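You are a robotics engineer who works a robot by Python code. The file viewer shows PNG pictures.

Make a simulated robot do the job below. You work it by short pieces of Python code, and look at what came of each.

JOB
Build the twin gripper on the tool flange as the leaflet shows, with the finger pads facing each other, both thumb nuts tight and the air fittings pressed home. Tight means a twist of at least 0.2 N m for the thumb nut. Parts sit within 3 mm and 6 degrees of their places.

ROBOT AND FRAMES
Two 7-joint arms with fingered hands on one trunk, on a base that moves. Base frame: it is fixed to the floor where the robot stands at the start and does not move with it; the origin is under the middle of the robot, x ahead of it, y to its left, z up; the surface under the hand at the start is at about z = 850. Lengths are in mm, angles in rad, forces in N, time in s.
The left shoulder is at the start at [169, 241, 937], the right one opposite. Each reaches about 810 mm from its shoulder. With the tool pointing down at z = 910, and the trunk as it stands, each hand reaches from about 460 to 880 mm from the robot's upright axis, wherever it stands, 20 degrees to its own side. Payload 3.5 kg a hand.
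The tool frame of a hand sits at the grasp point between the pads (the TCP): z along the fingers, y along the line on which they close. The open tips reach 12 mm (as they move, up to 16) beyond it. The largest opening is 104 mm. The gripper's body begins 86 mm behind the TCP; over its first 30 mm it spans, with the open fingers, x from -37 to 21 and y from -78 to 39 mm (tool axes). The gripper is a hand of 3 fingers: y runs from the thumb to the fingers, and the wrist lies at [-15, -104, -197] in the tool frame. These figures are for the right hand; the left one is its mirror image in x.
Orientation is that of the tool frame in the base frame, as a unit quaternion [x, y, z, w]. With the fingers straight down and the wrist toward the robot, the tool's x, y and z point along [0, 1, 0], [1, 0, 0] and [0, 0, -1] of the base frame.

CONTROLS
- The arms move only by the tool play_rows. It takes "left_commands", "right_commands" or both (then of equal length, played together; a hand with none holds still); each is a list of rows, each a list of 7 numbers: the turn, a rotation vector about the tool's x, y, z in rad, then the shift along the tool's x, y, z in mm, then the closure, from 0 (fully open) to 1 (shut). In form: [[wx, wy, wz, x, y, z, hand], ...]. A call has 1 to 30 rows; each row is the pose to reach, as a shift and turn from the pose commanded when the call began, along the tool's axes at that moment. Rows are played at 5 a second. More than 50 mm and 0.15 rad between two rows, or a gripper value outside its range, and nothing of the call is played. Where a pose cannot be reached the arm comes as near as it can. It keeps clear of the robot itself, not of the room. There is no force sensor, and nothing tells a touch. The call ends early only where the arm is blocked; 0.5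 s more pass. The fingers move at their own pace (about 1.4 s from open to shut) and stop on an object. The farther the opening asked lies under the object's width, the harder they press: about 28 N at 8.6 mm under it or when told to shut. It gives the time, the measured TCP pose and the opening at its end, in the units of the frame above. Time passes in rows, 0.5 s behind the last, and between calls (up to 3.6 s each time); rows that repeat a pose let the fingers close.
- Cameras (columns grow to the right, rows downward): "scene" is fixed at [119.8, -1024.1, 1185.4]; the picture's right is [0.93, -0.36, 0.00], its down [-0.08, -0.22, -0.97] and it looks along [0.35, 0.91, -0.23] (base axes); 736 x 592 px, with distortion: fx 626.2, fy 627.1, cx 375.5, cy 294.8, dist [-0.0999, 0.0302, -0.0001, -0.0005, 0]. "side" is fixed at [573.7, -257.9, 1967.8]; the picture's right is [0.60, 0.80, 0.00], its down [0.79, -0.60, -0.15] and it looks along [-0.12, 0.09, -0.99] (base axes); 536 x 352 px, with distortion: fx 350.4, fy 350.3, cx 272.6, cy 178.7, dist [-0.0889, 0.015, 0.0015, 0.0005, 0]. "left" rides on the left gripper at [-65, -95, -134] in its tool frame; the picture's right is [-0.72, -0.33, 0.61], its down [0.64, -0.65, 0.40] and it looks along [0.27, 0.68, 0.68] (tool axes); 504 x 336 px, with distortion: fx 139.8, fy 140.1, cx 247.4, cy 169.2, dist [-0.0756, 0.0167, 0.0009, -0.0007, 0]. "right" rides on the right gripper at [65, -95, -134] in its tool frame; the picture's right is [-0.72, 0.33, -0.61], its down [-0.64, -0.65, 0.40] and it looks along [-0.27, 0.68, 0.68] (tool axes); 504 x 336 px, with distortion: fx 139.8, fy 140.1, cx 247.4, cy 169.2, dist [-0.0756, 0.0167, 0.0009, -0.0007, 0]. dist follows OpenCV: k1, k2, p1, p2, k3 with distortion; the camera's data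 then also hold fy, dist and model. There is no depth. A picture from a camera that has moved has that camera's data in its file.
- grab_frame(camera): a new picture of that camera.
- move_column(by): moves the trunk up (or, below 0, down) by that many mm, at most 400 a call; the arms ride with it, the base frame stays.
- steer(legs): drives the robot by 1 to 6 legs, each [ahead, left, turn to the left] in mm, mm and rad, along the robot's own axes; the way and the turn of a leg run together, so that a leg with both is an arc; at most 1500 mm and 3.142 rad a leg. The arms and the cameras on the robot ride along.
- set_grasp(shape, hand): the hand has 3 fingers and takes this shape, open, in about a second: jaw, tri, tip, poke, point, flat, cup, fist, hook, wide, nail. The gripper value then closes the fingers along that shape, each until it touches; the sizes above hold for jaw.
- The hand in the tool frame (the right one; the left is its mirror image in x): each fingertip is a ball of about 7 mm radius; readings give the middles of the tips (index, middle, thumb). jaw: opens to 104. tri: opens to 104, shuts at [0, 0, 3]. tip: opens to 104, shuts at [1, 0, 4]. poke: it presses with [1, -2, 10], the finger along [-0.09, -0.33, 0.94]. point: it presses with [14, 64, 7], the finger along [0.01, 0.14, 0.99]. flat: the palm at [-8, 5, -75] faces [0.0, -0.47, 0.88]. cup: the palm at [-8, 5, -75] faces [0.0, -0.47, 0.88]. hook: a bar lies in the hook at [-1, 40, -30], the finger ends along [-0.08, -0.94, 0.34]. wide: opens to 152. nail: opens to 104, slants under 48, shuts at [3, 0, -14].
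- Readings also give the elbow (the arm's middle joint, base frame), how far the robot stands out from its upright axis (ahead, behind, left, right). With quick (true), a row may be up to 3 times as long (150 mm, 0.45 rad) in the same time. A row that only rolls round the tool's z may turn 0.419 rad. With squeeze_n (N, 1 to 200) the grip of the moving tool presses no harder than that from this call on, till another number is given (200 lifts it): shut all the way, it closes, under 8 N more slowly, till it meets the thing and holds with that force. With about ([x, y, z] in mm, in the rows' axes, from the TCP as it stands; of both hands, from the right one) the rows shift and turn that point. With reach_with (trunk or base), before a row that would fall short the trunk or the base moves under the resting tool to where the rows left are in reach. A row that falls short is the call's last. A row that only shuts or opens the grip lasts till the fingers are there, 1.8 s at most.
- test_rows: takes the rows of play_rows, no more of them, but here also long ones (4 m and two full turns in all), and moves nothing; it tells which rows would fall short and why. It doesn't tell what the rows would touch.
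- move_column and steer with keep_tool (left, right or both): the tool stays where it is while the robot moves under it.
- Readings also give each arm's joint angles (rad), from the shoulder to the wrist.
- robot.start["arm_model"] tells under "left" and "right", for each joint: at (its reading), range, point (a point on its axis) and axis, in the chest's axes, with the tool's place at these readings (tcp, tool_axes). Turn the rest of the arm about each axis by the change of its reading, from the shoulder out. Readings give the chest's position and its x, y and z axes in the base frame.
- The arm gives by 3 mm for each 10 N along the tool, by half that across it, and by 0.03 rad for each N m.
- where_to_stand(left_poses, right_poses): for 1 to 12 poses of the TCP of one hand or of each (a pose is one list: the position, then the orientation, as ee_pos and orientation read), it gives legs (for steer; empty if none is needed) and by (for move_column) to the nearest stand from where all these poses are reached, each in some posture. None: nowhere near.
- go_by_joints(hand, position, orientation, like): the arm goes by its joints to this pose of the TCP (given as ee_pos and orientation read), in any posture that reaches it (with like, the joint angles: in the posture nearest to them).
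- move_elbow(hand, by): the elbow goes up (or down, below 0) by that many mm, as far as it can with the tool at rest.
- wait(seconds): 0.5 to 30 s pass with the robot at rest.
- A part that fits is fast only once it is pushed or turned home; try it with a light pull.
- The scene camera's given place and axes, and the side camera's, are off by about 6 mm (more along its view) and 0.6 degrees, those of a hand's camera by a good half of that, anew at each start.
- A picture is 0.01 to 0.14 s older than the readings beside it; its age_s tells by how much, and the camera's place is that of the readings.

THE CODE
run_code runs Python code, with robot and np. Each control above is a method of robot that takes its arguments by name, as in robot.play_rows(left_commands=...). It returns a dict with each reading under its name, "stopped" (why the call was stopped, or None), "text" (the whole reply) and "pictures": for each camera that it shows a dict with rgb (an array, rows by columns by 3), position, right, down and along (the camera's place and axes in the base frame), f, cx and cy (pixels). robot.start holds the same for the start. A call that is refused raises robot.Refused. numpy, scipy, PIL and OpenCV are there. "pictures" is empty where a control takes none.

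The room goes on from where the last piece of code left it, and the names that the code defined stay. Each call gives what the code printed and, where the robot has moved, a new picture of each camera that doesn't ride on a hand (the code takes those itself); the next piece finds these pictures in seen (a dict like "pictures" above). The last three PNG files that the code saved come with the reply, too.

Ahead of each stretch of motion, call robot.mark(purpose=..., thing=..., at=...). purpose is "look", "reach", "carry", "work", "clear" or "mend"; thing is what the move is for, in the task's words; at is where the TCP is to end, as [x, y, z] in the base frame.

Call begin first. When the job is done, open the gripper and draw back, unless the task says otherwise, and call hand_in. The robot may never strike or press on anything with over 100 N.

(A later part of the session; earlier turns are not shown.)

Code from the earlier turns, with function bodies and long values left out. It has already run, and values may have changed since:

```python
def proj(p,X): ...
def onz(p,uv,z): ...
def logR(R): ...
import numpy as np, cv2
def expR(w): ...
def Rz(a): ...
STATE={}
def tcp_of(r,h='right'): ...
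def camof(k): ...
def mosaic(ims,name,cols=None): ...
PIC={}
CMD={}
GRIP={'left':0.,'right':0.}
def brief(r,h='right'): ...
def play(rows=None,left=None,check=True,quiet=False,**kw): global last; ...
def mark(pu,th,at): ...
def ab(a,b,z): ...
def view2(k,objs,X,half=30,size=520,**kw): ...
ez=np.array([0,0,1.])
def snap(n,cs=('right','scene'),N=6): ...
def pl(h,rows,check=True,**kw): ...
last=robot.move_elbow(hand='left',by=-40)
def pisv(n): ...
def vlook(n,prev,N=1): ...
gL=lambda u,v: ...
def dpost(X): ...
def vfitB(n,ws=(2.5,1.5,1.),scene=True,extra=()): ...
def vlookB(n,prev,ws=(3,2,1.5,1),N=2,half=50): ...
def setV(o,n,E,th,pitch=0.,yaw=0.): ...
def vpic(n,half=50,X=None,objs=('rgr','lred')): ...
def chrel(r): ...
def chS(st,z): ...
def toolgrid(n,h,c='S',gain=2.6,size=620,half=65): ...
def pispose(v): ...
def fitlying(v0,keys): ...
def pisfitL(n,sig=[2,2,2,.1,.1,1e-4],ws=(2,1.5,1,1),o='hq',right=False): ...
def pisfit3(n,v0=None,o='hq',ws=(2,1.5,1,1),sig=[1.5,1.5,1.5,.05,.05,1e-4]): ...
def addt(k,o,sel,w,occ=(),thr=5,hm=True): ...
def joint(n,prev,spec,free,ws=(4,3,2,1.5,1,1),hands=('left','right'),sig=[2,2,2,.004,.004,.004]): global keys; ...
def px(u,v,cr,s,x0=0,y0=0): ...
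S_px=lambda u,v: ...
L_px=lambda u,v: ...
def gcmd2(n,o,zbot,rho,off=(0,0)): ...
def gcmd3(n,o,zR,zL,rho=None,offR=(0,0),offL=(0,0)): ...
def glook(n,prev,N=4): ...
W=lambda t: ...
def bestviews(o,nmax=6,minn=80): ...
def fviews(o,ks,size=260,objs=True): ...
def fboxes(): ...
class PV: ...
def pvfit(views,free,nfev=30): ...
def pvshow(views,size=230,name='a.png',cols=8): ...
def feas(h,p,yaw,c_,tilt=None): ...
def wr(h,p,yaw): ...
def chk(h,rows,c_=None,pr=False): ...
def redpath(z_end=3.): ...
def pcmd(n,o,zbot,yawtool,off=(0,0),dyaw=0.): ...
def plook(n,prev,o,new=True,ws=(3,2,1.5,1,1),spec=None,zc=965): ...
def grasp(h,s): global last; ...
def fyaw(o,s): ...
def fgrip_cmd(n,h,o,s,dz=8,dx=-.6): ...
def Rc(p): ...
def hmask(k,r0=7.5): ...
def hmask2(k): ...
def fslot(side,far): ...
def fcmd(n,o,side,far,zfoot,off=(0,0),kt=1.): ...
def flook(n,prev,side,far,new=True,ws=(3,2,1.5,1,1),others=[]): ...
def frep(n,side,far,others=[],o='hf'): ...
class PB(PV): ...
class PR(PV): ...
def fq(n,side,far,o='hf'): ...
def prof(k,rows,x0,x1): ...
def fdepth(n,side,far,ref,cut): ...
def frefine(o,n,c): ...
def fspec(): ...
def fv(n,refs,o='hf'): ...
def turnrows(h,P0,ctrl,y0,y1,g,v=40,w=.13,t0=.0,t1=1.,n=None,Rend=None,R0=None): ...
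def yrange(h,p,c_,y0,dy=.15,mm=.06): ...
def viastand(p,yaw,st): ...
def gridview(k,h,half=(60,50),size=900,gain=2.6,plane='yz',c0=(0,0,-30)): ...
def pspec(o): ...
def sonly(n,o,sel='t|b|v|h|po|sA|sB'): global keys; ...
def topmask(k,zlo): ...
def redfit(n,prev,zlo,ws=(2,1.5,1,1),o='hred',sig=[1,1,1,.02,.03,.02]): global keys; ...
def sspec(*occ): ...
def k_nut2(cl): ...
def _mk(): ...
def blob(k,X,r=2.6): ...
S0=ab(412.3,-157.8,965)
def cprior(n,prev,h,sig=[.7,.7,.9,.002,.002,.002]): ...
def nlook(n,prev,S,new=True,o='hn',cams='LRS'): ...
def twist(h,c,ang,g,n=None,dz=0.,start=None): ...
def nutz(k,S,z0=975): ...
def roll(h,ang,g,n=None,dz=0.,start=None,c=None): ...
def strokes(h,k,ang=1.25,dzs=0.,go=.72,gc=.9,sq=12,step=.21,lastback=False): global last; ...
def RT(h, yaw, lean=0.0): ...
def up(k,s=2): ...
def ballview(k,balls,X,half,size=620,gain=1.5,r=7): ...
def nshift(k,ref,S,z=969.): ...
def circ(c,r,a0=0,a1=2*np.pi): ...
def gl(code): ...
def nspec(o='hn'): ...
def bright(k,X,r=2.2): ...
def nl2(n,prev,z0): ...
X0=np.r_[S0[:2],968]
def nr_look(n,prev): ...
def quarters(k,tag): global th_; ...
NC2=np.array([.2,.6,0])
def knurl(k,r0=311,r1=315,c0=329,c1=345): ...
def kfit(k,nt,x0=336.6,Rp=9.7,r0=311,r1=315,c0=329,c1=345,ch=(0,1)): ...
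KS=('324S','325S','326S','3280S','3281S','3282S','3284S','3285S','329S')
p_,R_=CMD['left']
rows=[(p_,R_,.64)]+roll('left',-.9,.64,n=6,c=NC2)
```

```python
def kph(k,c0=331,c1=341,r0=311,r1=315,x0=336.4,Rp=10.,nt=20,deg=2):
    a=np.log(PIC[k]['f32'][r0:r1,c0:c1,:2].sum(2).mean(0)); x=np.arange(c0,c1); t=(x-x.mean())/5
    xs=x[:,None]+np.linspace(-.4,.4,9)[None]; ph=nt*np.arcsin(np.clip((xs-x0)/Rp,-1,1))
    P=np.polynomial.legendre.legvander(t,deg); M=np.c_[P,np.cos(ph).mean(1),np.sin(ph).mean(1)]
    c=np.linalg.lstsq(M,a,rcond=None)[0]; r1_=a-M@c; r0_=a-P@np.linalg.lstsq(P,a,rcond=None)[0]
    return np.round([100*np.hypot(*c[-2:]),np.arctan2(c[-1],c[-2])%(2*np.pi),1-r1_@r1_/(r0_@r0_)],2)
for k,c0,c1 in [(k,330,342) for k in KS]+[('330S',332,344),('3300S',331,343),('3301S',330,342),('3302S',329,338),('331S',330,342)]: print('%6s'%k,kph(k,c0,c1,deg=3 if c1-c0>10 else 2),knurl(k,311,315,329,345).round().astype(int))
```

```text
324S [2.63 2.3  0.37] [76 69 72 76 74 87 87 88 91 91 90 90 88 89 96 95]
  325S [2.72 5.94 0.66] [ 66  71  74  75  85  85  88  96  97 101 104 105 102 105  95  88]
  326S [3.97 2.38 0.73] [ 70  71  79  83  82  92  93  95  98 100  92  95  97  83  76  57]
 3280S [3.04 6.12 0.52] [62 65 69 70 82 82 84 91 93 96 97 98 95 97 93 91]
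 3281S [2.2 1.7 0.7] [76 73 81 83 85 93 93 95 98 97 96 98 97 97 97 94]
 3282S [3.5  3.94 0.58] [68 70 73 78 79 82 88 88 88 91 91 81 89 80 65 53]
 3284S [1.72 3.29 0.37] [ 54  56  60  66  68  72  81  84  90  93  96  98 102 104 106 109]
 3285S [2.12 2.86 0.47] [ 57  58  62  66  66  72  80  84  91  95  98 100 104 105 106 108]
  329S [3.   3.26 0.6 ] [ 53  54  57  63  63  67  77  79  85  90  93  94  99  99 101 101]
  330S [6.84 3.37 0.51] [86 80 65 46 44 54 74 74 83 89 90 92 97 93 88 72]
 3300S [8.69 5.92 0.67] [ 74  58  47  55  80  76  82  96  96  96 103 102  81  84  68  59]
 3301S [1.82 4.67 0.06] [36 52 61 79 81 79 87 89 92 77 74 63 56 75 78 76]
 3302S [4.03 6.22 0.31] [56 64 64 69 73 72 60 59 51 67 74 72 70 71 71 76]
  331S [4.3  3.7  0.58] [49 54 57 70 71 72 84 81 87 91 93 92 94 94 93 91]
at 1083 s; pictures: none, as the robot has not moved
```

```python
p_,R_=CMD['left']; p_=p_+.5*ez
mark('work','thumb nut',p_)
play(None,left=[(p_,R_,1.)],quiet=True,check=False); tips0=np.array(last['left_fingertips']); brief(last,'left')
play(None,left=roll('left',.76,1.,n=6,c=NC2),quiet=True,check=False); brief(last,'left')
print((np.array(last['left_fingertips'])-tips0).round(1).tolist()); snap('332',('left','scene'),N=16)
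p_,R_=CMD['left']; play(None,left=[(p_,R_,.64)],quiet=True,check=False); brief(last,'left'); snap('333',('left','scene'),N=16)
for k,c0,c1 in (('331S',330,342),('332S',329,338),('333S',329,338),('333S',329,341)): print(k,kph(k,c0,c1,deg=3 if c1-c0>10 else 2),knurl(k,311,315,329,345).round().astype(int),nutz(k,S0,968))
mosaic([view2(k,[],X0-3*ez,half=14,size=560,lines=False,gain=2.6) for k in ('331S','332S','333S')],'a.png',3)
up('332L',2).save('b.png')
```

```text
t=1084.8 stop=None pos=[ 369.5 -242.3  963.5] yaw=0.238 tilt=[0.001 0.002] gap=18.7 tips=[[-8.6, 16.0, 3.5], [8.6, 15.8, 4.2], [-0.2, -16.3, 2.7]]
  q=[1.731, -0.201, -1.648, 1.906, 1.101, -1.96, 2.325] elbow=[396.0, -6.2, 1181.3] chest=[76.8, -143.4, 1183.7] base=[22.2, -138.2, -0.054]
  read-cmd=[ 3.1 -0.8 -4.9] rot=[0.019 0.005 0.003]
  TEXT: left joints allow a turn about the tool's z of: [4.363, -0.873]
t=1086.4 stop=None pos=[ 368.8 -242.4  963.7] yaw=-0.516 tilt=[0.006 0.006] gap=16.2 tips=[[-9.2, 14.8, 3.3], [8.6, 15.8, 4.2], [-3.8, -15.5, 1.3]]
  q=[1.751, 0.052, -1.665, 2.15, 0.899, -1.538, 1.672] elbow=[413.2, 65.3, 1188.2] chest=[77.1, -143.5, 1183.6] base=[22.2, -138.2, -0.054]
  read-cmd=[ 2.5 -1.4 -4.7] rot=[0.023 0.    0.008]
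  TEXT: left joints allow a turn about the tool's z of: [3.491, -1.571]
[[-0.6, -1.2, -0.2], [0.0, 0.0, 0.0], [-3.6, 0.8, -1.4]]
t=1087.7 stop=None pos=[ 369.  -242.1  963.8] yaw=-0.516 tilt=[0.006 0.006] gap=39.0 tips=[[-8.7, 26.1, 4.3], [8.2, 25.8, 4.2], [-1.4, -26.6, 2.8]]
  q=[1.749, 0.056, -1.665, 2.149, 0.901, -1.534, 1.669] elbow=[413.3, 71.6, 1188.6] chest=[76.7, -143.4, 1183.6] base=[22.2, -138.2, -0.054]
  read-cmd=[ 2.7 -1.1 -4.6] rot=[0.023 0.    0.008]
  TEXT: left joints allow a turn about the tool's z of: [3.491, -1.571]
331S [4.3  3.7  0.58] [49 54 57 70 71 72 84 81 87 91 93 92 94 94 93 91] 966.01
332S [4.34 1.22 0.38] [49 51 65 69 82 84 82 78 78 60 48 67 82 82 82 82] 966.53
333S [3.46 0.82 0.2 ] [60 60 68 73 88 88 87 88 92 92 84 87 76 76 69 60] 966.52
333S [3.12 1.23 0.22] [60 60 68 73 88 88 87 88 92 92 84 87 76 76 69 60] 966.52
at 1088 s; pictures: scene, side, a.png, b.png
```

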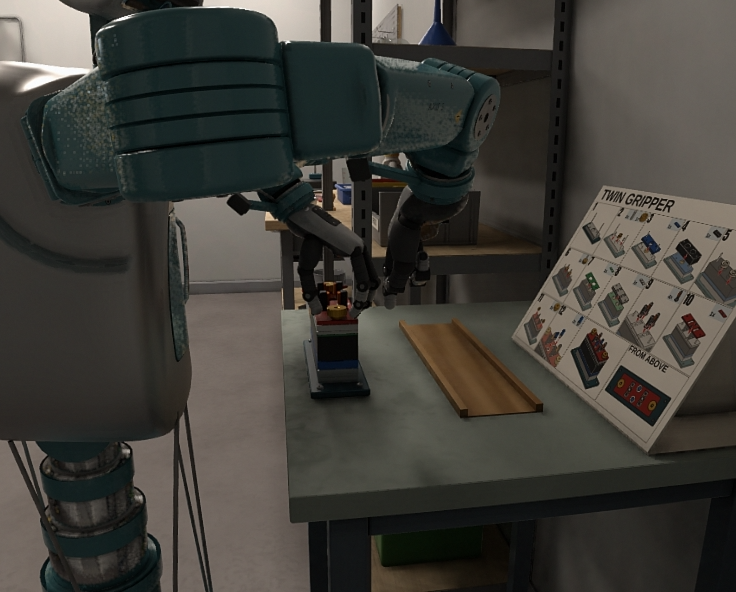

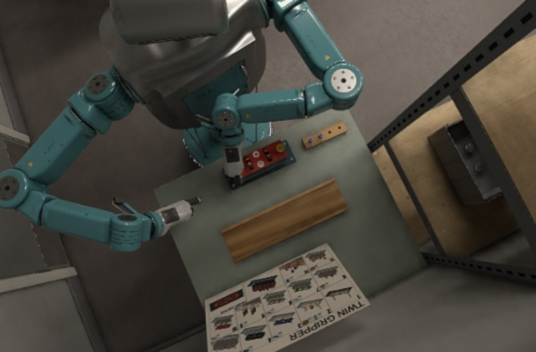

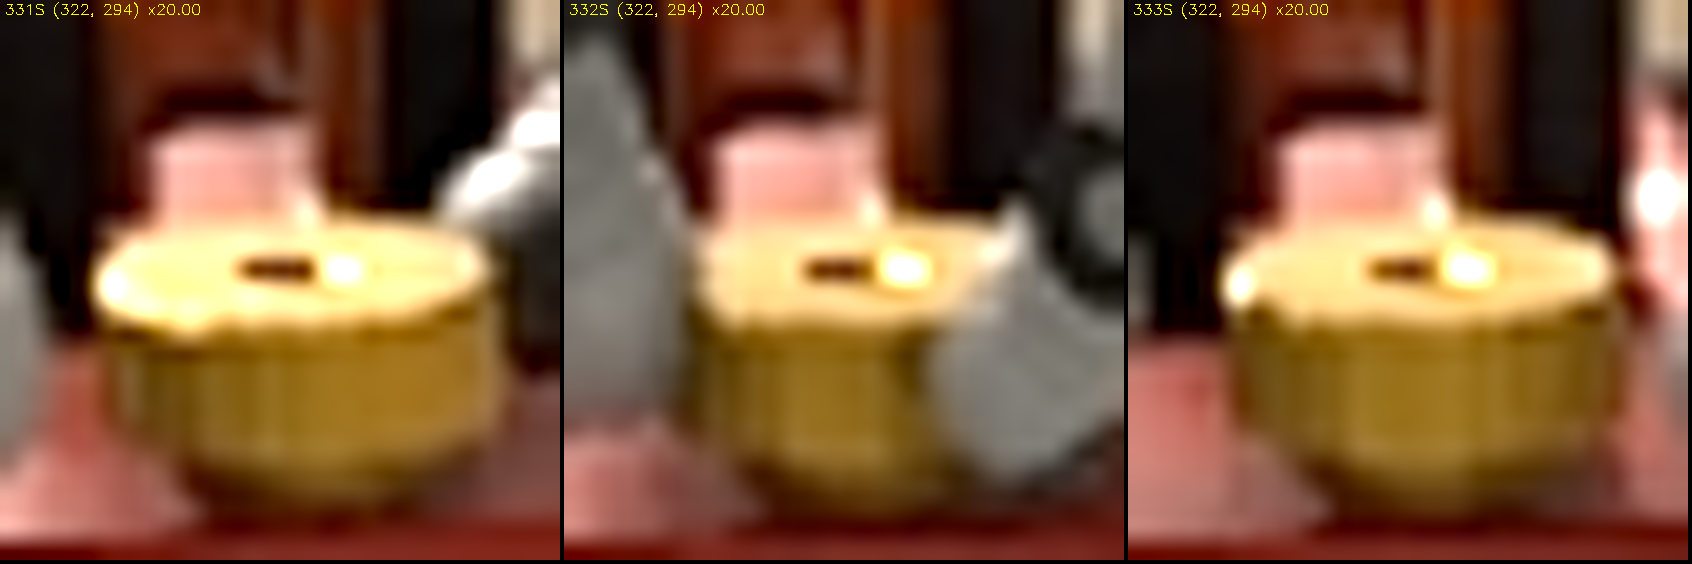

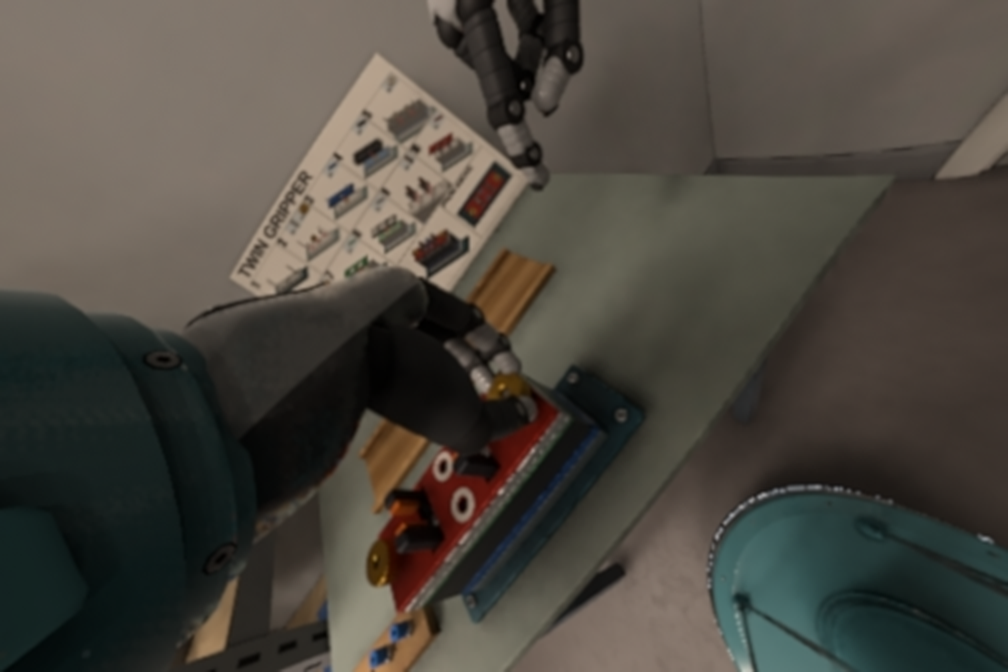

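```python
def relpose(k0,k1,h,boxes,tcp):
    """small motion of the camera between two pictures from patches at known heights; returns shift of tcp and rotation (base axes)"""
    g0=PIC[k0]['f32'].mean(2).astype(np.float32); g1=PIC[k1]['f32'].mean(2).astype(np.float32); c=camof(k0)
    hp=lambda g: cv2.GaussianBlur(np.log(g+8),(0,0),.8)-cv2.GaussianBlur(np.log(g+8),(0,0),4)
    g0,g1=hp(g0),hp(g1); gx=cv2.Sobel(g0+g1,-1,1,0,ksize=3)/16; gy=cv2.Sobel(g0+g1,-1,0,1,ksize=3)/16
    U=[];Xs=[]
    for (x0,y0,x1,y1,z) in boxes:
        vv,uu=np.mgrid[y0:y1,x0:x1]; u=np.c_[uu.ravel(),vv.ravel()].astype(float); m=np.hypot(gx,gy)[vv.ravel(),uu.ravel()]>.008; U.append(u[m]); Xs.append(onz(c,u[m],z))
    U=np.concatenate(U); Xs=np.concatenate(Xs); u0=proj(c,Xs); iu,iv=U[:,0].astype(int),U[:,1].astype(int)
    J=[]
    for j in range(6):
        e=np.zeros(6); e[j]=1 if j<3 else .002; d=(proj(c,Xs-e[:3]-np.cross(e[3:],Xs-tcp))-u0)/e[j]; J.append(d)
    A=np.stack([d[:,0]*gx[iv,iu]+d[:,1]*gy[iv,iu] for d in J],1); x=np.zeros(6)
    for it in range(8):
        W=U+sum(d*v for d,v in zip(J,x)); r=g0[iv,iu]-cv2.remap(g1,W[:,:1].astype(np.float32),W[:,1:].astype(np.float32),cv2.INTER_CUBIC).ravel()
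        w=1/np.sqrt(1+(r/.02)**2); x+=np.linalg.lstsq(A*w[:,None],r*w,rcond=None)[0]
    return x,np.sqrt(np.diag(np.linalg.inv(A.T@A)))*r.std()*3
bx=[(130,40,235,125,950),(345,235,504,336,100),(340,60,504,95,0),(285,82,440,95,853),(380,95,450,160,853),(280,180,325,215,865),(200,255,270,310,940),(180,305,225,336,865),(245,122,280,150,860),(270,270,320,320,700)]
x,sd=relpose('332L','333L','left',bx,tcp_of(last,'left')[0]); print(x[:3].round(2),x[3:].round(4),sd.round(4))
```

```text
[0.03 0.   0.06] [-0.     0.001 -0.001] [0.032 0.043 0.041 0.    0.    0.   ]
at 1088 s; pictures: none, as the robot has not moved
```

```python
def vshift(k,ref,x0,x1,y0,y1,chn=None):
    f=lambda k:(PIC[k]['f32'][...,chn] if chn is not None else PIC[k]['f32'].mean(2)).astype(np.float32)
    a=f(ref)[y0:y1,x0:x1]; g=f(k); best=[]
    vv,uu=np.mgrid[y0:y1,x0:x1].astype(np.float32); ds=np.arange(-1.5,1.5,.02)
    for d in ds:
        from scipy.ndimage import shift as sh
        b=sh(g[y0-4:y1+4,x0:x1],(-d,0),order=3,mode='nearest')[4:-4]; M=np.c_[b.ravel(),np.ones(b.size)]; r=a.ravel()-M@np.linalg.lstsq(M,a.ravel(),rcond=None)[0]; best.append(r@r)
    return ds[int(np.argmin(best))]
sc=1.36
for k in ('302S','311S','318S','320S','324S','325S','326S','3280S','3281S','3282S','3284S','3285S','329S','330S','3300S','3302S','331S','332S','333S'):
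    print('%6s'%k,'red/grey %.2f'%(sc*vshift(k,'324S',320,354,322,328,2)),'grey/black %.2f'%(sc*vshift(k,'324S',320,354,330,338)),'black/blue %.2f'%(sc*vshift(k,'324S',322,354,356,364,2)),'blue/fl %.2f'%(sc*vshift(k,'324S',322,354,365,373)))
mosaic([view2(k,[],ab(412,-172,915),half=50,size=800,lines=False,gain=2.2) for k in ('324S','333S')],'a.png',2)
```

```text
302S red/grey 0.03 grey/black -0.05 black/blue 0.03 blue/fl 0.08
  311S red/grey 0.00 grey/black 0.00 black/blue 0.03 blue/fl 0.08
  318S red/grey 0.00 grey/black 0.00 black/blue 0.03 blue/fl 0.08
  320S red/grey 0.03 grey/black 0.00 black/blue -0.03 blue/fl 0.03
  324S red/grey 0.00 grey/black 0.00 black/blue 0.00 blue/fl 0.00
  325S red/grey 0.00 grey/black 0.00 black/blue -0.03 blue/fl 0.05
  326S red/grey 0.00 grey/black 0.00 black/blue -0.03 blue/fl 0.05
 3280S red/grey 0.00 grey/black 0.00 black/blue 0.00 blue/fl 0.14
 3281S red/grey 0.00 grey/black 0.05 black/blue 0.00 blue/fl 0.03
 3282S red/grey 0.11 grey/black 0.11 black/blue -0.03 blue/fl 0.03
 3284S red/grey 0.16 grey/black 0.22 black/blue 0.03 blue/fl 0.11
 3285S red/grey 0.14 grey/black 0.22 black/blue 0.00 blue/fl 0.03
  329S red/grey 0.30 grey/black 0.27 black/blue 0.00 blue/fl 0.00
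  330S red/grey 0.11 grey/black 0.22 black/blue -0.03 blue/fl -0.03
 3300S red/grey 0.16 grey/black 0.24 black/blue -0.05 blue/fl 0.00
 3302S red/grey 0.33 grey/black 0.30 black/blue 0.00 blue/fl 0.03
  331S red/grey 0.38 grey/black 0.33 black/blue 0.00 blue/fl 0.00
  332S red/grey 0.41 grey/black 0.33 black/blue -0.03 blue/fl 0.00
  333S red/grey 0.38 grey/black 0.35 black/blue 0.00 blue/fl 0.00
at 1088 s; pictures: a.png
```

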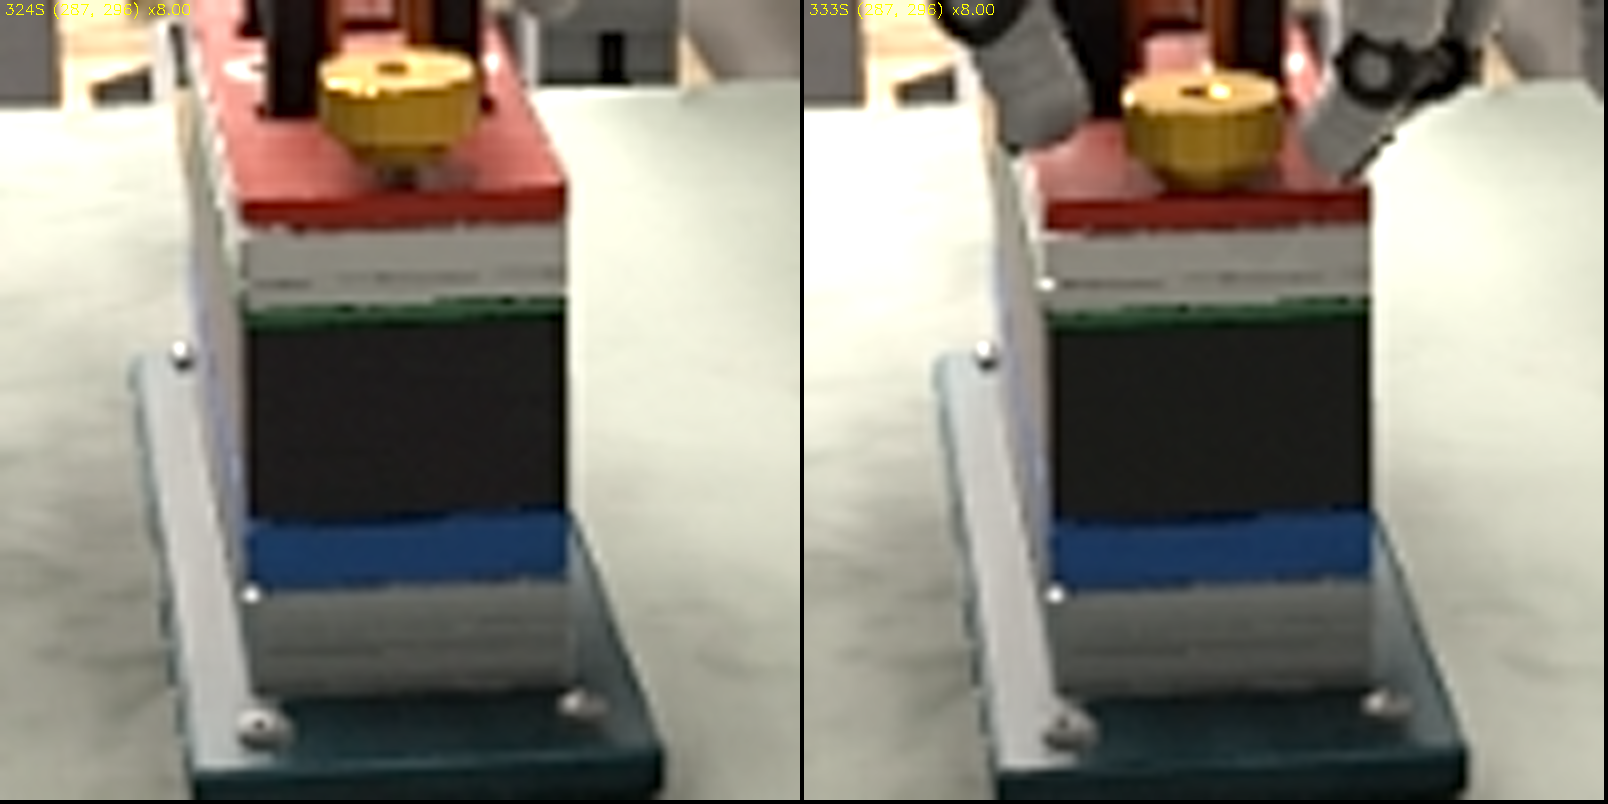

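```python
def edgepos(k,x0,x1,y0,y1,f):
    a=f(PIC[k]['f32'][y0:y1,x0:x1]); t=a[0]; b=a[-1]; return ((a-b)/(t-b)).sum(0)
fg=lambda a:a[...,0]+a[...,2]
ims=[]
for k in ('324S','3281S','3282S','3284S','3285S','329S','330S','3300S','3301S','3302S','331S','332S','333S'):
    e=edgepos(k,320,356,332,338,fg); e2=edgepos(k,320,356,322,328,lambda a:a[...,1]+a[...,2])
    print('%6s'%k,'%.3f %.3f'%(sc*e.mean(),sc*e2.mean()))
    a=np.clip(PIC[k]['f32'][320:340,316:360]*3,0,255).astype(np.uint8); a=cv2.resize(a,None,fx=10,fy=10,interpolation=cv2.INTER_NEAREST); cv2.putText(a,k,(4,194),0,.5,(255,255,0),1); ims.append(a)
mosaic(ims,'a.png',4)
```

```text
324S 2.904 3.650
 3281S 2.948 3.649
 3282S 3.035 3.743
 3284S 3.137 3.857
 3285S 3.143 3.782
  329S 3.213 3.942
  330S 3.171 3.775
 3300S 3.160 3.840
 3301S 3.212 3.905
 3302S 3.247 3.972
  331S 3.242 4.025
  332S 3.211 4.079
  333S 3.293 4.047
at 1088 s; pictures: a.png
```

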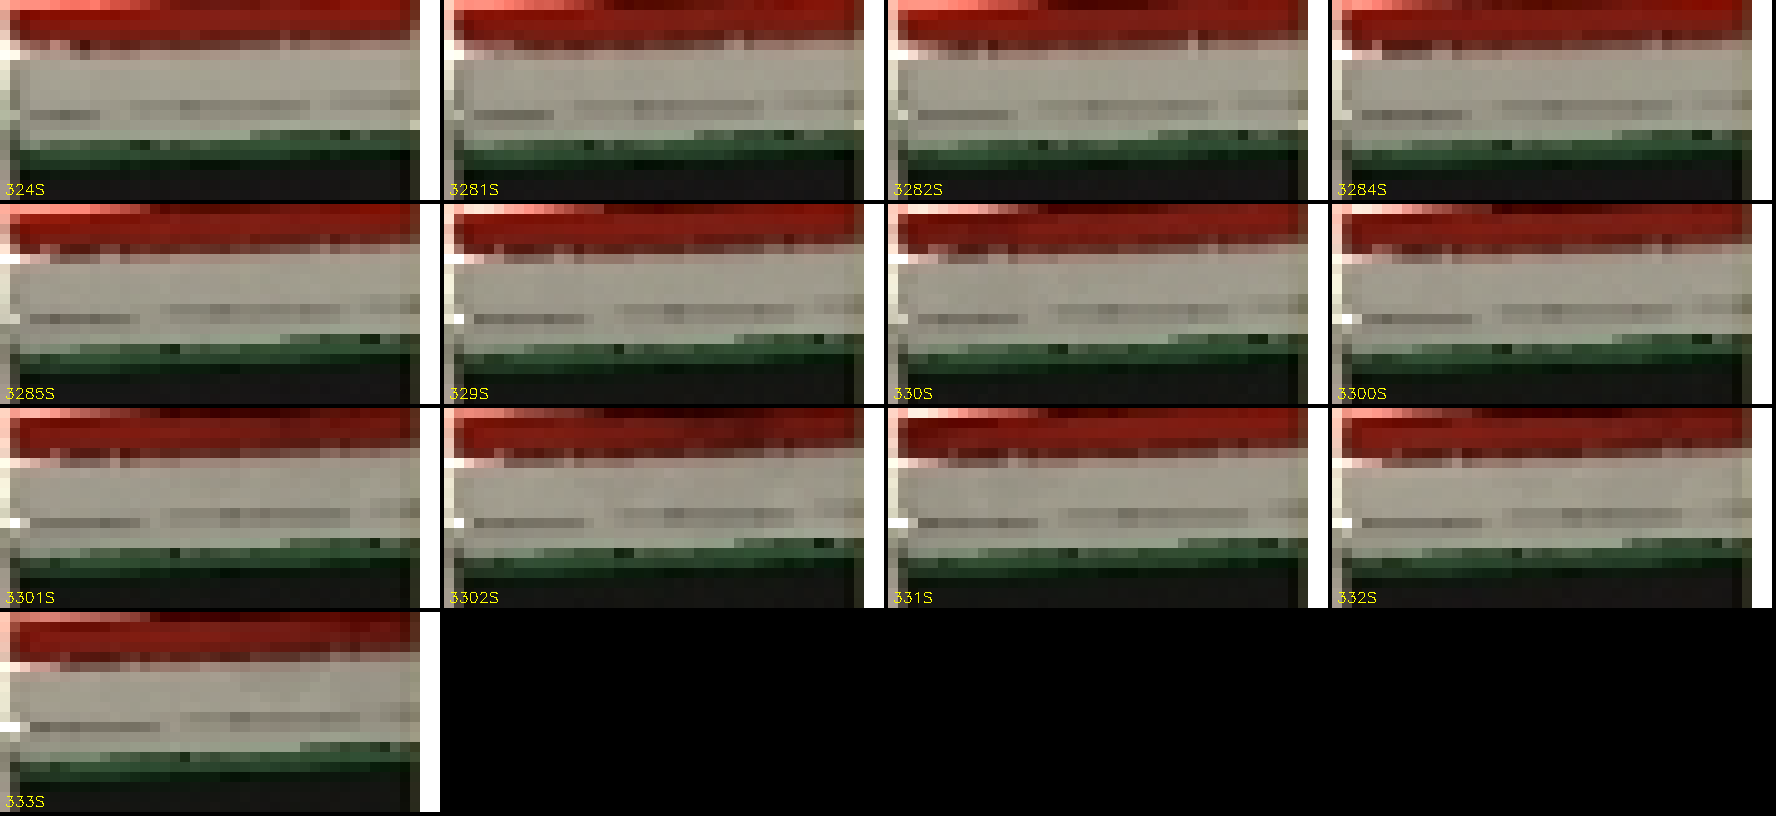

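```python
def stroke2(back,fwd,c,tag,dz=0.,go=.68):
    """from the end of a stroke: open, turn back, shut, turn on"""
    global last
    mb=int(np.ceil(back/.2)); mf=int(np.ceil(fwd/.15))
    rows=([[0,0,0,0,0,0,go]] if GRIP['left']>.8 else [])+[[0,0,-back*f,0,0,dz*f,go] for f in np.arange(1,mb+1)/mb]+[[0,0,-back,0,0,dz,1.]]+[[0,0,-back+fwd*f,0,0,dz,1.] for f in np.arange(1,mf+1)/mf]
    p_,R_=CMD['left']; C=p_+R_@c; Re=R_@Rz(fwd-back); pe=C-Re@c+R_[:,2]*dz
    mark('work','thumb nut',pe)
    last=robot.play_rows(left_commands=[[float(x) for x in r] for r in rows],about=[float(x) for x in c]); CMD['left']=(pe,Re); GRIP['left']=1.
    if last['stopped']: print('STOP',last['stopped'])
    p,R=tcp_of(last,'left'); snap(tag,('scene','left'),N=16)
    print(tag,last['time'],last['left_fingertips'],(p-pe).round(1),logR(R@Re.T).round(3),'gauge %.3f %.3f'%(sc*edgepos(tag+'S',320,356,332,338,fg).mean(),sc*edgepos(tag+'S',320,356,322,328,lambda a:a[...,1]+a[...,2]).mean()))
def gpic(ks):
    ims=[]
    for k in ks:
        a=np.clip(PIC[k+'S']['f32'][298:340,316:360]*3,0,255).astype(np.uint8); a=cv2.resize(a,None,fx=10,fy=10,interpolation=cv2.INTER_NEAREST); cv2.putText(a,k,(4,414),0,.5,(255,255,0),1); ims.append(a)
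    mosaic(ims,'a.png',4)
stroke2(.76,1.0,NC2,'334'); stroke2(1.0,1.0,NC2,'335')
gpic(['332','333','334','335'])
```

```text
334 1091.6 [[-9.2, 10.8, 3.0], [7.5, 17.6, 2.7], [-7.7, -13.4, 1.7]] [-0.9 -4.5 -4.8] [ 0.018 -0.     0.002] gauge 3.270 4.116
335 1096.4 [[-7.6, 13.8, 3.3], [8.9, 15.8, 3.9], [-5.4, -15.8, 1.1]] [ 1.3 -1.7 -4.5] [ 0.023 -0.002  0.013] gauge 3.253 4.031
at 1096 s; pictures: scene, side, a.png
```

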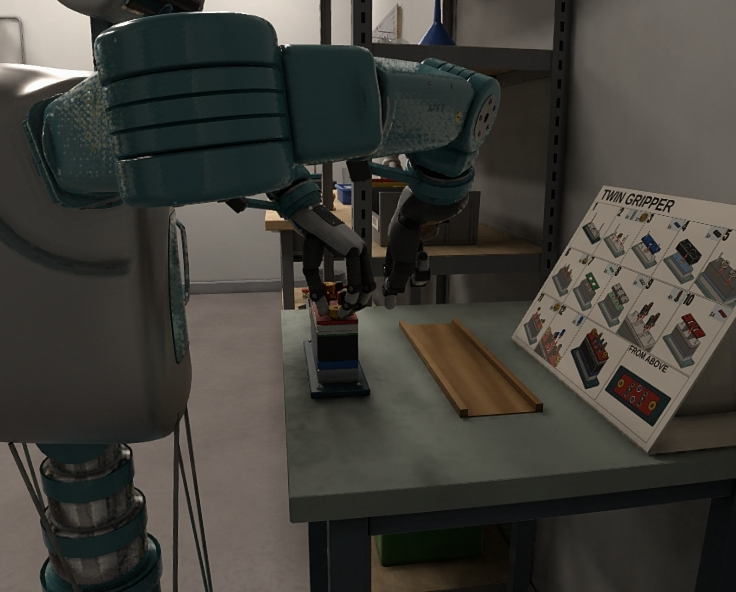

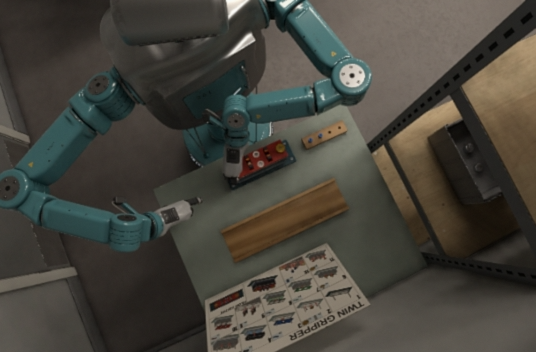

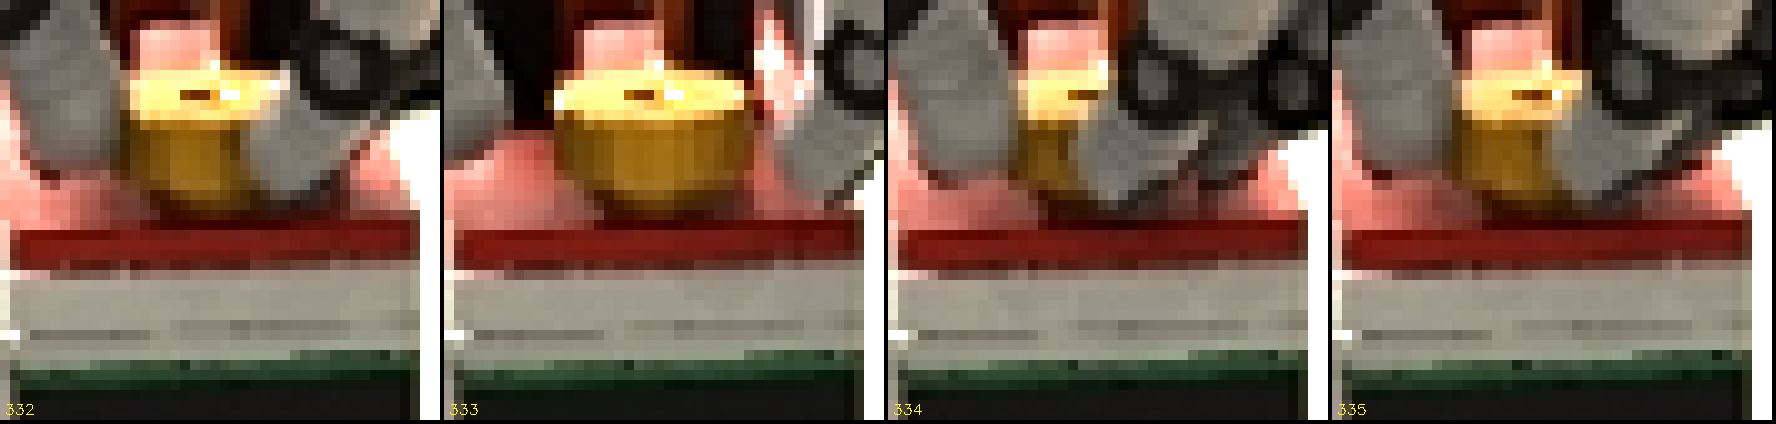

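```python
p_,R_=CMD['left']; tcp0=tcp_of(last,'left')[0]
bx2=[(130,40,260,125,950),(345,235,504,336,100),(330,85,470,170,853),(290,180,345,225,865),(215,255,290,320,940)]
mark('work','thumb nut',p_+6*ez)
for i,z in enumerate((3,6)):
    play(None,left=[(p_+z*ez,R_,1.)],quiet=True,check=False); snap('336%d'%i,('scene','left'),N=12)
    print(z,last['left_fingertips'],(tcp_of(last,'left')[0]-tcp0).round(1),last['chest position'])
up('335L',2).save('b.png')
mosaic([view2(k,[],X0+6*ez,half=26,size=600,lines=False,gain=2.2) for k in ('335S','3360S','3361S')],'a.png',3)
```

```text
3 [[-9.3, 13.6, 3.1], [8.9, 15.8, 3.9], [-5.8, -15.0, 2.4]] [-0.6 -0.5  0.5] [78.8, -143.2, 1181.9]
6 [[-9.3, 13.6, 3.1], [8.7, 16.5, 4.0], [-4.4, -15.2, 1.9]] [-1.  -2.6  0.4] [78.8, -143.3, 1181.9]
at 1097 s; pictures: scene, side, b.png, a.png
```

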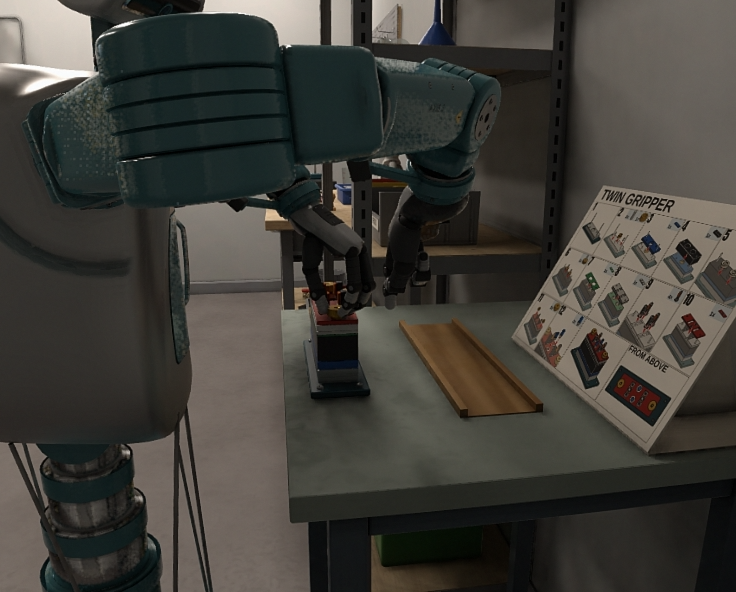

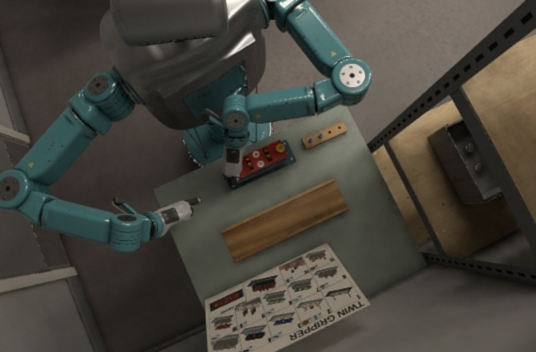

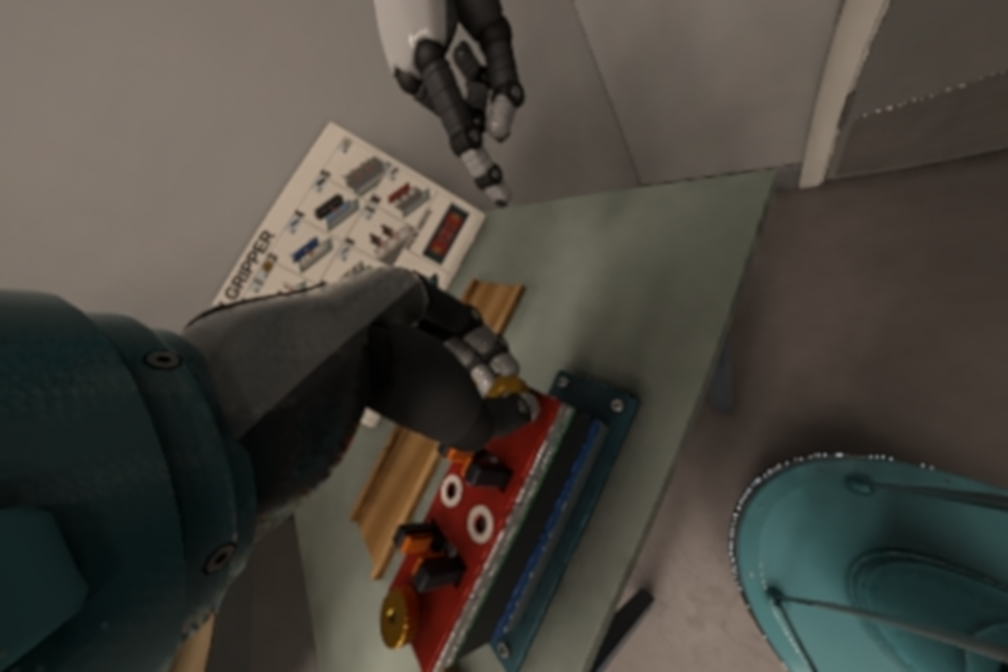

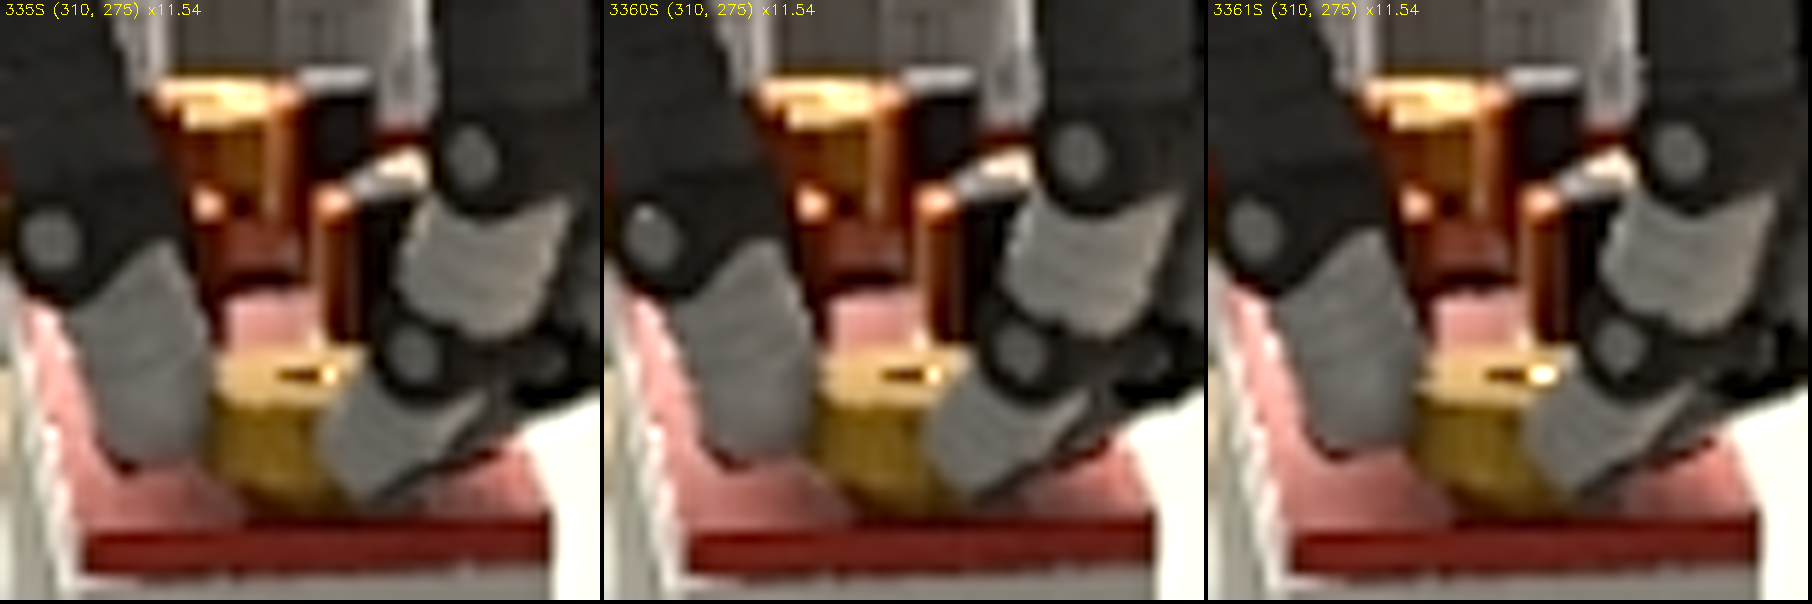

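```python
bx2=[(115,65,235,130,950),(360,220,504,336,100),(330,80,420,130,853),(275,183,322,215,865),(210,240,262,285,951),(188,290,235,336,955),(243,310,262,336,865),(280,280,330,330,700),(175,225,205,290,860)]
for k in ('3360L','3361L'): x,sd=relpose('335L',k,'left',bx2,tcp0); print(k,x[:3].round(2),x[3:].round(4))
mark('work','thumb nut',p_+10*ez)
for i,z in ((2,10),):
    play(None,left=[(p_+8*ez,R_,1.),(p_+z*ez,R_,1.)],quiet=True,check=False); snap('336%d'%i,('scene','left'),N=12)
    print(z,last['left_fingertips'],(tcp_of(last,'left')[0]-tcp0).round(1),last['chest position'])
    x,sd=relpose('3361L','3362L','left',bx2,tcp0); print(x[:3].round(2),x[3:].round(4))
mosaic([view2(k,[],X0+6*ez,half=26,size=600,lines=False,gain=2.2) for k in ('335S','3361S','3362S')],'a.png',3)
```

```text
3360L [-0.57  0.03  0.33] [ 0.001  0.001 -0.   ]
3361L [-1.07  0.26  0.67] [ 0.003  0.002 -0.001]
10 [[-5.7, -0.5, -1.5], [7.1, 11.1, 3.6], [5.4, 6.1, -4.4]] [ 2.8  0.  10.3] [78.5, -142.5, 1182.1]
[ 0.14 -0.81  3.43] [ 0.    -0.003 -0.001]
at 1098 s; pictures: scene, side, a.png
```

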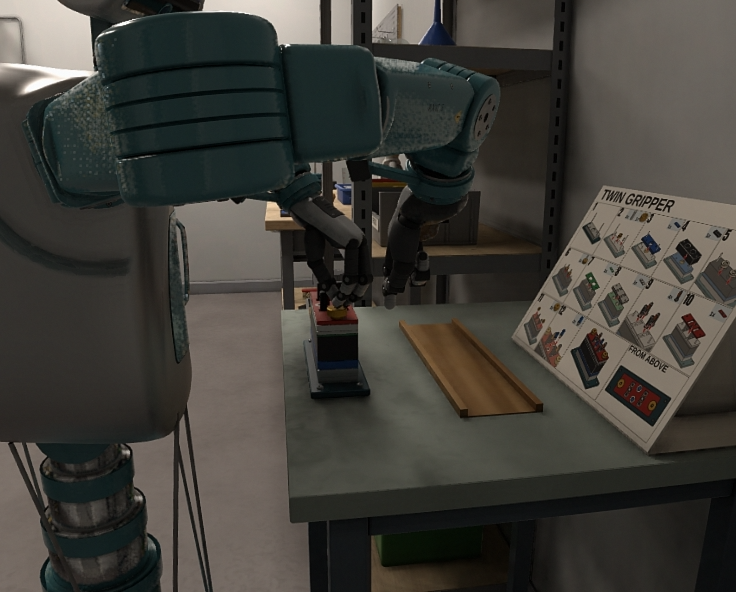

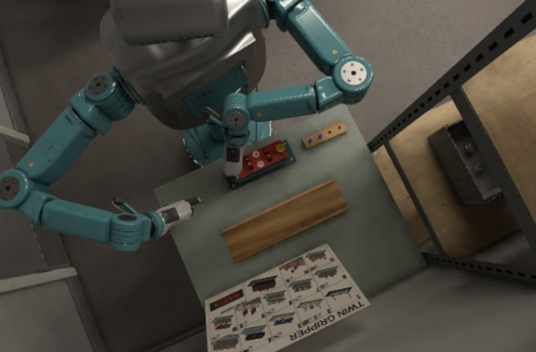

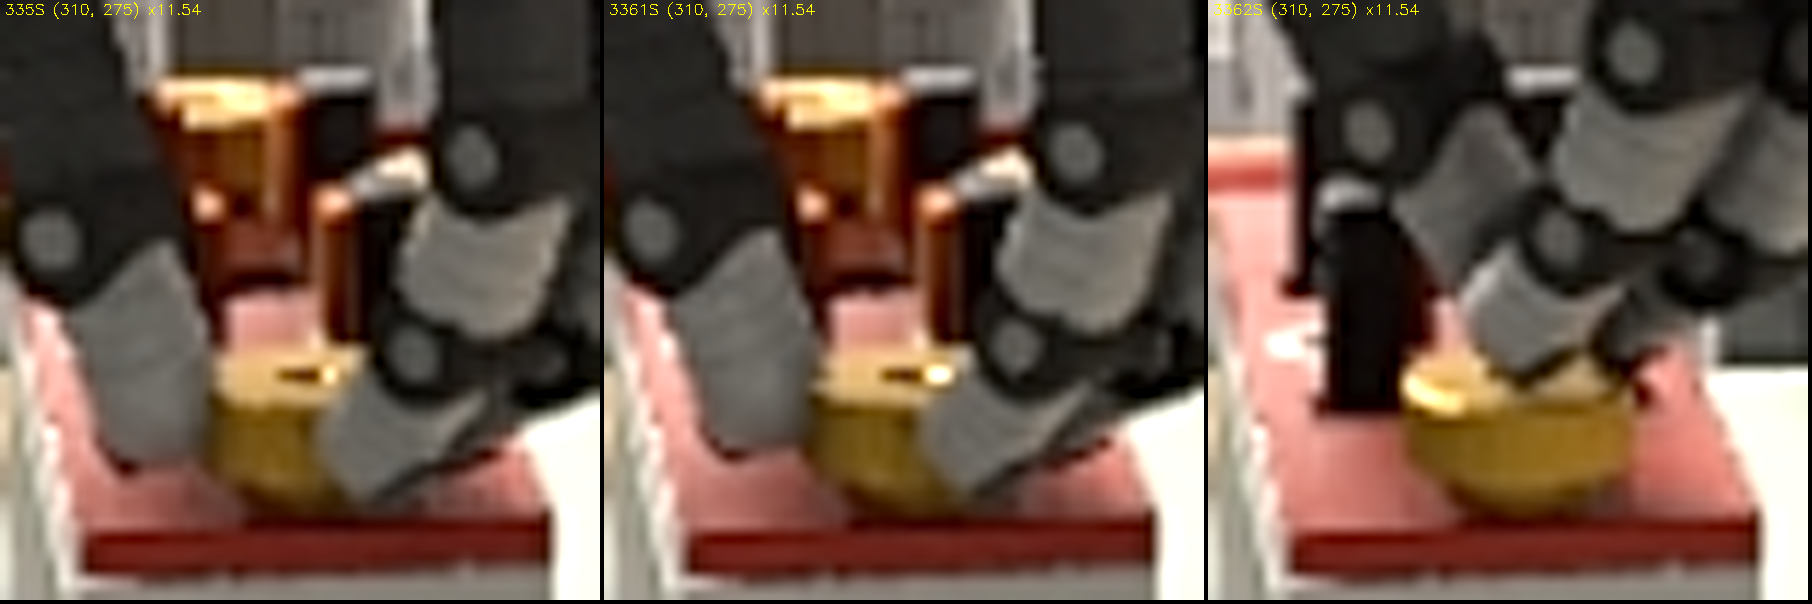

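```python
def relpose(k0,k1,h,boxes,tcp,x0=None,sig=(2.5,1.5,.8)):
    c=camof(k0); x=np.zeros(6) if x0 is None else np.array(x0,float)
    for s in sig:
        hp=lambda g: cv2.GaussianBlur(np.log(g+8),(0,0),s)-cv2.GaussianBlur(np.log(g+8),(0,0),4*s)
        g0=hp(PIC[k0]['f32'].mean(2).astype(np.float32)); g1=hp(PIC[k1]['f32'].mean(2).astype(np.float32)); gx=cv2.Sobel(g0,-1,1,0,ksize=3)/8; gy=cv2.Sobel(g0,-1,0,1,ksize=3)/8
        U=[];Xs=[]
        for (a0,b0,a1,b1,z) in boxes:
            vv,uu=np.mgrid[b0:b1,a0:a1]; u=np.c_[uu.ravel(),vv.ravel()].astype(float); m=np.hypot(gx,gy)[vv.ravel(),uu.ravel()]>.007/s; U.append(u[m]); Xs.append(onz(c,u[m],z))
        U=np.concatenate(U); Xs=np.concatenate(Xs); u0=proj(c,Xs); iu,iv=U[:,0].astype(int),U[:,1].astype(int)
        pr=lambda e: proj(c,(Xs-tcp-e[:3])@expR(e[3:])+tcp)-u0
        J=[pr(np.eye(6)[j]*e)/e for j,e in enumerate((1,1,1,.002,.002,.002))]
        A=np.stack([d[:,0]*gx[iv,iu]+d[:,1]*gy[iv,iu] for d in J],1)
        for it in range(15):
            W=U+pr(x); r=g0[iv,iu]-cv2.remap(g1,W[:,:1].astype(np.float32),W[:,1:].astype(np.float32),cv2.INTER_CUBIC,borderMode=cv2.BORDER_REPLICATE).ravel()
            w=1/np.sqrt(1+(r/.02)**2); x+=np.linalg.lstsq(A*w[:,None],r*w,rcond=None)[0]
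    return np.r_[x[:3].round(2),(x[3:]*1000).round(1)],r.std()
np.set_printoptions(suppress=True,precision=3)
for k0,k1,x0 in (('335L','3362L',[0,0,10,0,0,0]),('334L','3362L',[2,3,10,0,0,0]),('335L','334L',None),('335L','3361L',None)): print(k0,k1,relpose(k0,k1,'left',bx2,tcp0,x0))
print('332->333',relpose('332L','333L','left',bx,tcp0))
brief(last,'left')
for n_ in ('335','3360','3361','3362'): print(n_,STATE[n_]['r']['left_joint angles'],logR(STATE[n_]['left'][1]@STATE[n_]['cmds']['left'][1].T).round(4))
```

```text
Traceback (most recent call last):
  File "code703", line 18, in <module>
    for k0,k1,x0 in (('335L','3362L',[0,0,10,0,0,0]),('334L','3362L',[2,3,10,0,0,0]),('335L','334L',None),('335L','3361L',None)): print(k0,k1,relpose(k0,k1,'left',bx2,tcp0,x0))
                                                                                                                                              ~~~~~~~^^^^^^^^^^^^^^^^^^^^^^^^^^
  File "code703", line 14, in relpose
    W=U+pr(x); r=g0[iv,iu]-cv2.remap(g1,W[:,:1].astype(np.float32),W[:,1:].astype(np.float32),cv2.INTER_CUBIC,borderMode=cv2.BORDER_REPLICATE).ravel()
                           ~~~~~~~~~^^^^^^^^^^^^^^^^^^^^^^^^^^^^^^^^^^^^^^^^^^^^^^^^^^^^^^^^^^^^^^^^^^^^^^^^^^^^^^^^^^^^^^^^^^^^^^^^^^^^^^^^^^
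cv2.error: OpenCV(4.12.0) /io/opencv/modules/imgproc/src/imgwarp.cpp:1713: error: (-215:Assertion failed) dst.cols < SHRT_MAX && dst.rows < SHRT_MAX && src.cols < SHRT_MAX && src.rows < SHRT_MAX in function 'remap'
at 1098 s; pictures: none, as the robot has not moved
```

```python
from scipy.ndimage import map_coordinates as mapc
def relpose(k0,k1,h,boxes,tcp,x0=None,sig=(1.6,.8)):
    c=camof(k0); x=np.zeros(6) if x0 is None else np.array(x0,float)
    for s in sig:
        hp=lambda g: cv2.GaussianBlur(np.log(g+8),(0,0),s)-cv2.GaussianBlur(np.log(g+8),(0,0),4*s)
        g0=hp(PIC[k0]['f32'].mean(2).astype(np.float32)); g1=hp(PIC[k1]['f32'].mean(2).astype(np.float32)); gx=cv2.Sobel(g0,-1,1,0,ksize=3)/8; gy=cv2.Sobel(g0,-1,0,1,ksize=3)/8
        U=[];Xs=[]
        for (a0,b0,a1,b1,z) in boxes:
            vv,uu=np.mgrid[b0:b1,a0:a1]; u=np.c_[uu.ravel(),vv.ravel()].astype(float); m=np.hypot(gx,gy)[vv.ravel(),uu.ravel()]>.008; U.append(u[m]); Xs.append(onz(c,u[m],z))
        U=np.concatenate(U); Xs=np.concatenate(Xs); u0=proj(c,Xs); iu,iv=U[:,0].astype(int),U[:,1].astype(int)
        pr=lambda e: proj(c,(Xs-tcp-e[:3])@expR(e[3:])+tcp)-u0
        J=[pr(np.eye(6)[j]*e)/e for j,e in enumerate((1,1,1,.002,.002,.002))]
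        A=np.stack([d[:,0]*gx[iv,iu]+d[:,1]*gy[iv,iu] for d in J],1)
        for it in range(15):
            W=U+pr(x); r=g0[iv,iu]-mapc(g1,[W[:,1],W[:,0]],order=3,mode='nearest')
            w=1/np.sqrt(1+(r/.02)**2); x+=np.linalg.lstsq(A*w[:,None],r*w,rcond=None)[0]
    return np.r_[x[:3].round(2),(x[3:]*1000).round(1)],round(float(r.std()),3)
np.set_printoptions(suppress=True,precision=3)
for k0,k1,x0 in (('335L','3362L',[0,0,10,0,0,0]),('334L','3362L',[2,3,10,0,0,0]),('335L','334L',None),('335L','3361L',None)): print(k0,k1,relpose(k0,k1,'left',bx2,tcp0,x0))
print('332->333',relpose('332L','333L','left',bx,tcp0))
brief(last,'left')
for n_ in ('335','3360','3361','3362'): print(n_,STATE[n_]['r']['left_joint angles'],(1000*logR(STATE[n_]['left'][1]@STATE[n_]['cmds']['left'][1].T)).round(1))
```

```text
335L 3362L (array([ 0.41,  0.94, 10.9 ,  0.1 ,  0.1 , -4.8 ]), 0.092)
334L 3362L (array([ 2.29,  2.6 , 11.76,  4.  , -1.3 ,  6.5 ]), 0.098)
335L 334L (array([ -2.33,  -1.76,  -0.4 ,  -3.7 ,   1.3 , -11.  ]), 0.047)
335L 3361L (array([-1.22,  0.14,  0.95,  3.3 ,  3.2 , -1.2 ]), 0.041)
332->333 (array([ 0.03, -0.02,  0.09, -0.2 ,  1.5 , -1.2 ]), 0.031)
t=1098.3 stop=None pos=[ 370.5 -242.6  974.2] yaw=-0.754 tilt=[0.008 0.006] gap=9.9 tips=[[-5.7, -0.5, -1.5], [7.1, 11.1, 3.6], [5.4, 6.1, -4.4]]
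  q=[1.775, 0.141, -1.637, 2.171, 0.941, -1.365, 1.415] elbow=[413.3, 100.3, 1192.5] chest=[78.5, -142.5, 1182.1] base=[22.2, -138.1, -0.054]
  read-cmd=[ 4.1 -1.7 -4.2] rot=[ 0.023 -0.002  0.01 ]
  TEXT: left joints allow a turn about the tool's z of: [3.316, -1.92]
335 [1.758, 0.134, -1.663, 2.169, 0.908, -1.36, 1.431] [22.8 -2.6 13.2]
3360 [1.758, 0.134, -1.66, 2.169, 0.913, -1.361, 1.431] [24.2  0.4 12.2]
3361 [1.759, 0.134, -1.658, 2.169, 0.918, -1.363, 1.431] [25.8  2.8 12.7]
3362 [1.775, 0.141, -1.637, 2.171, 0.941, -1.365, 1.415] [22.3 -2.2  9.3]
at 1098 s; pictures: none, as the robot has not moved
```

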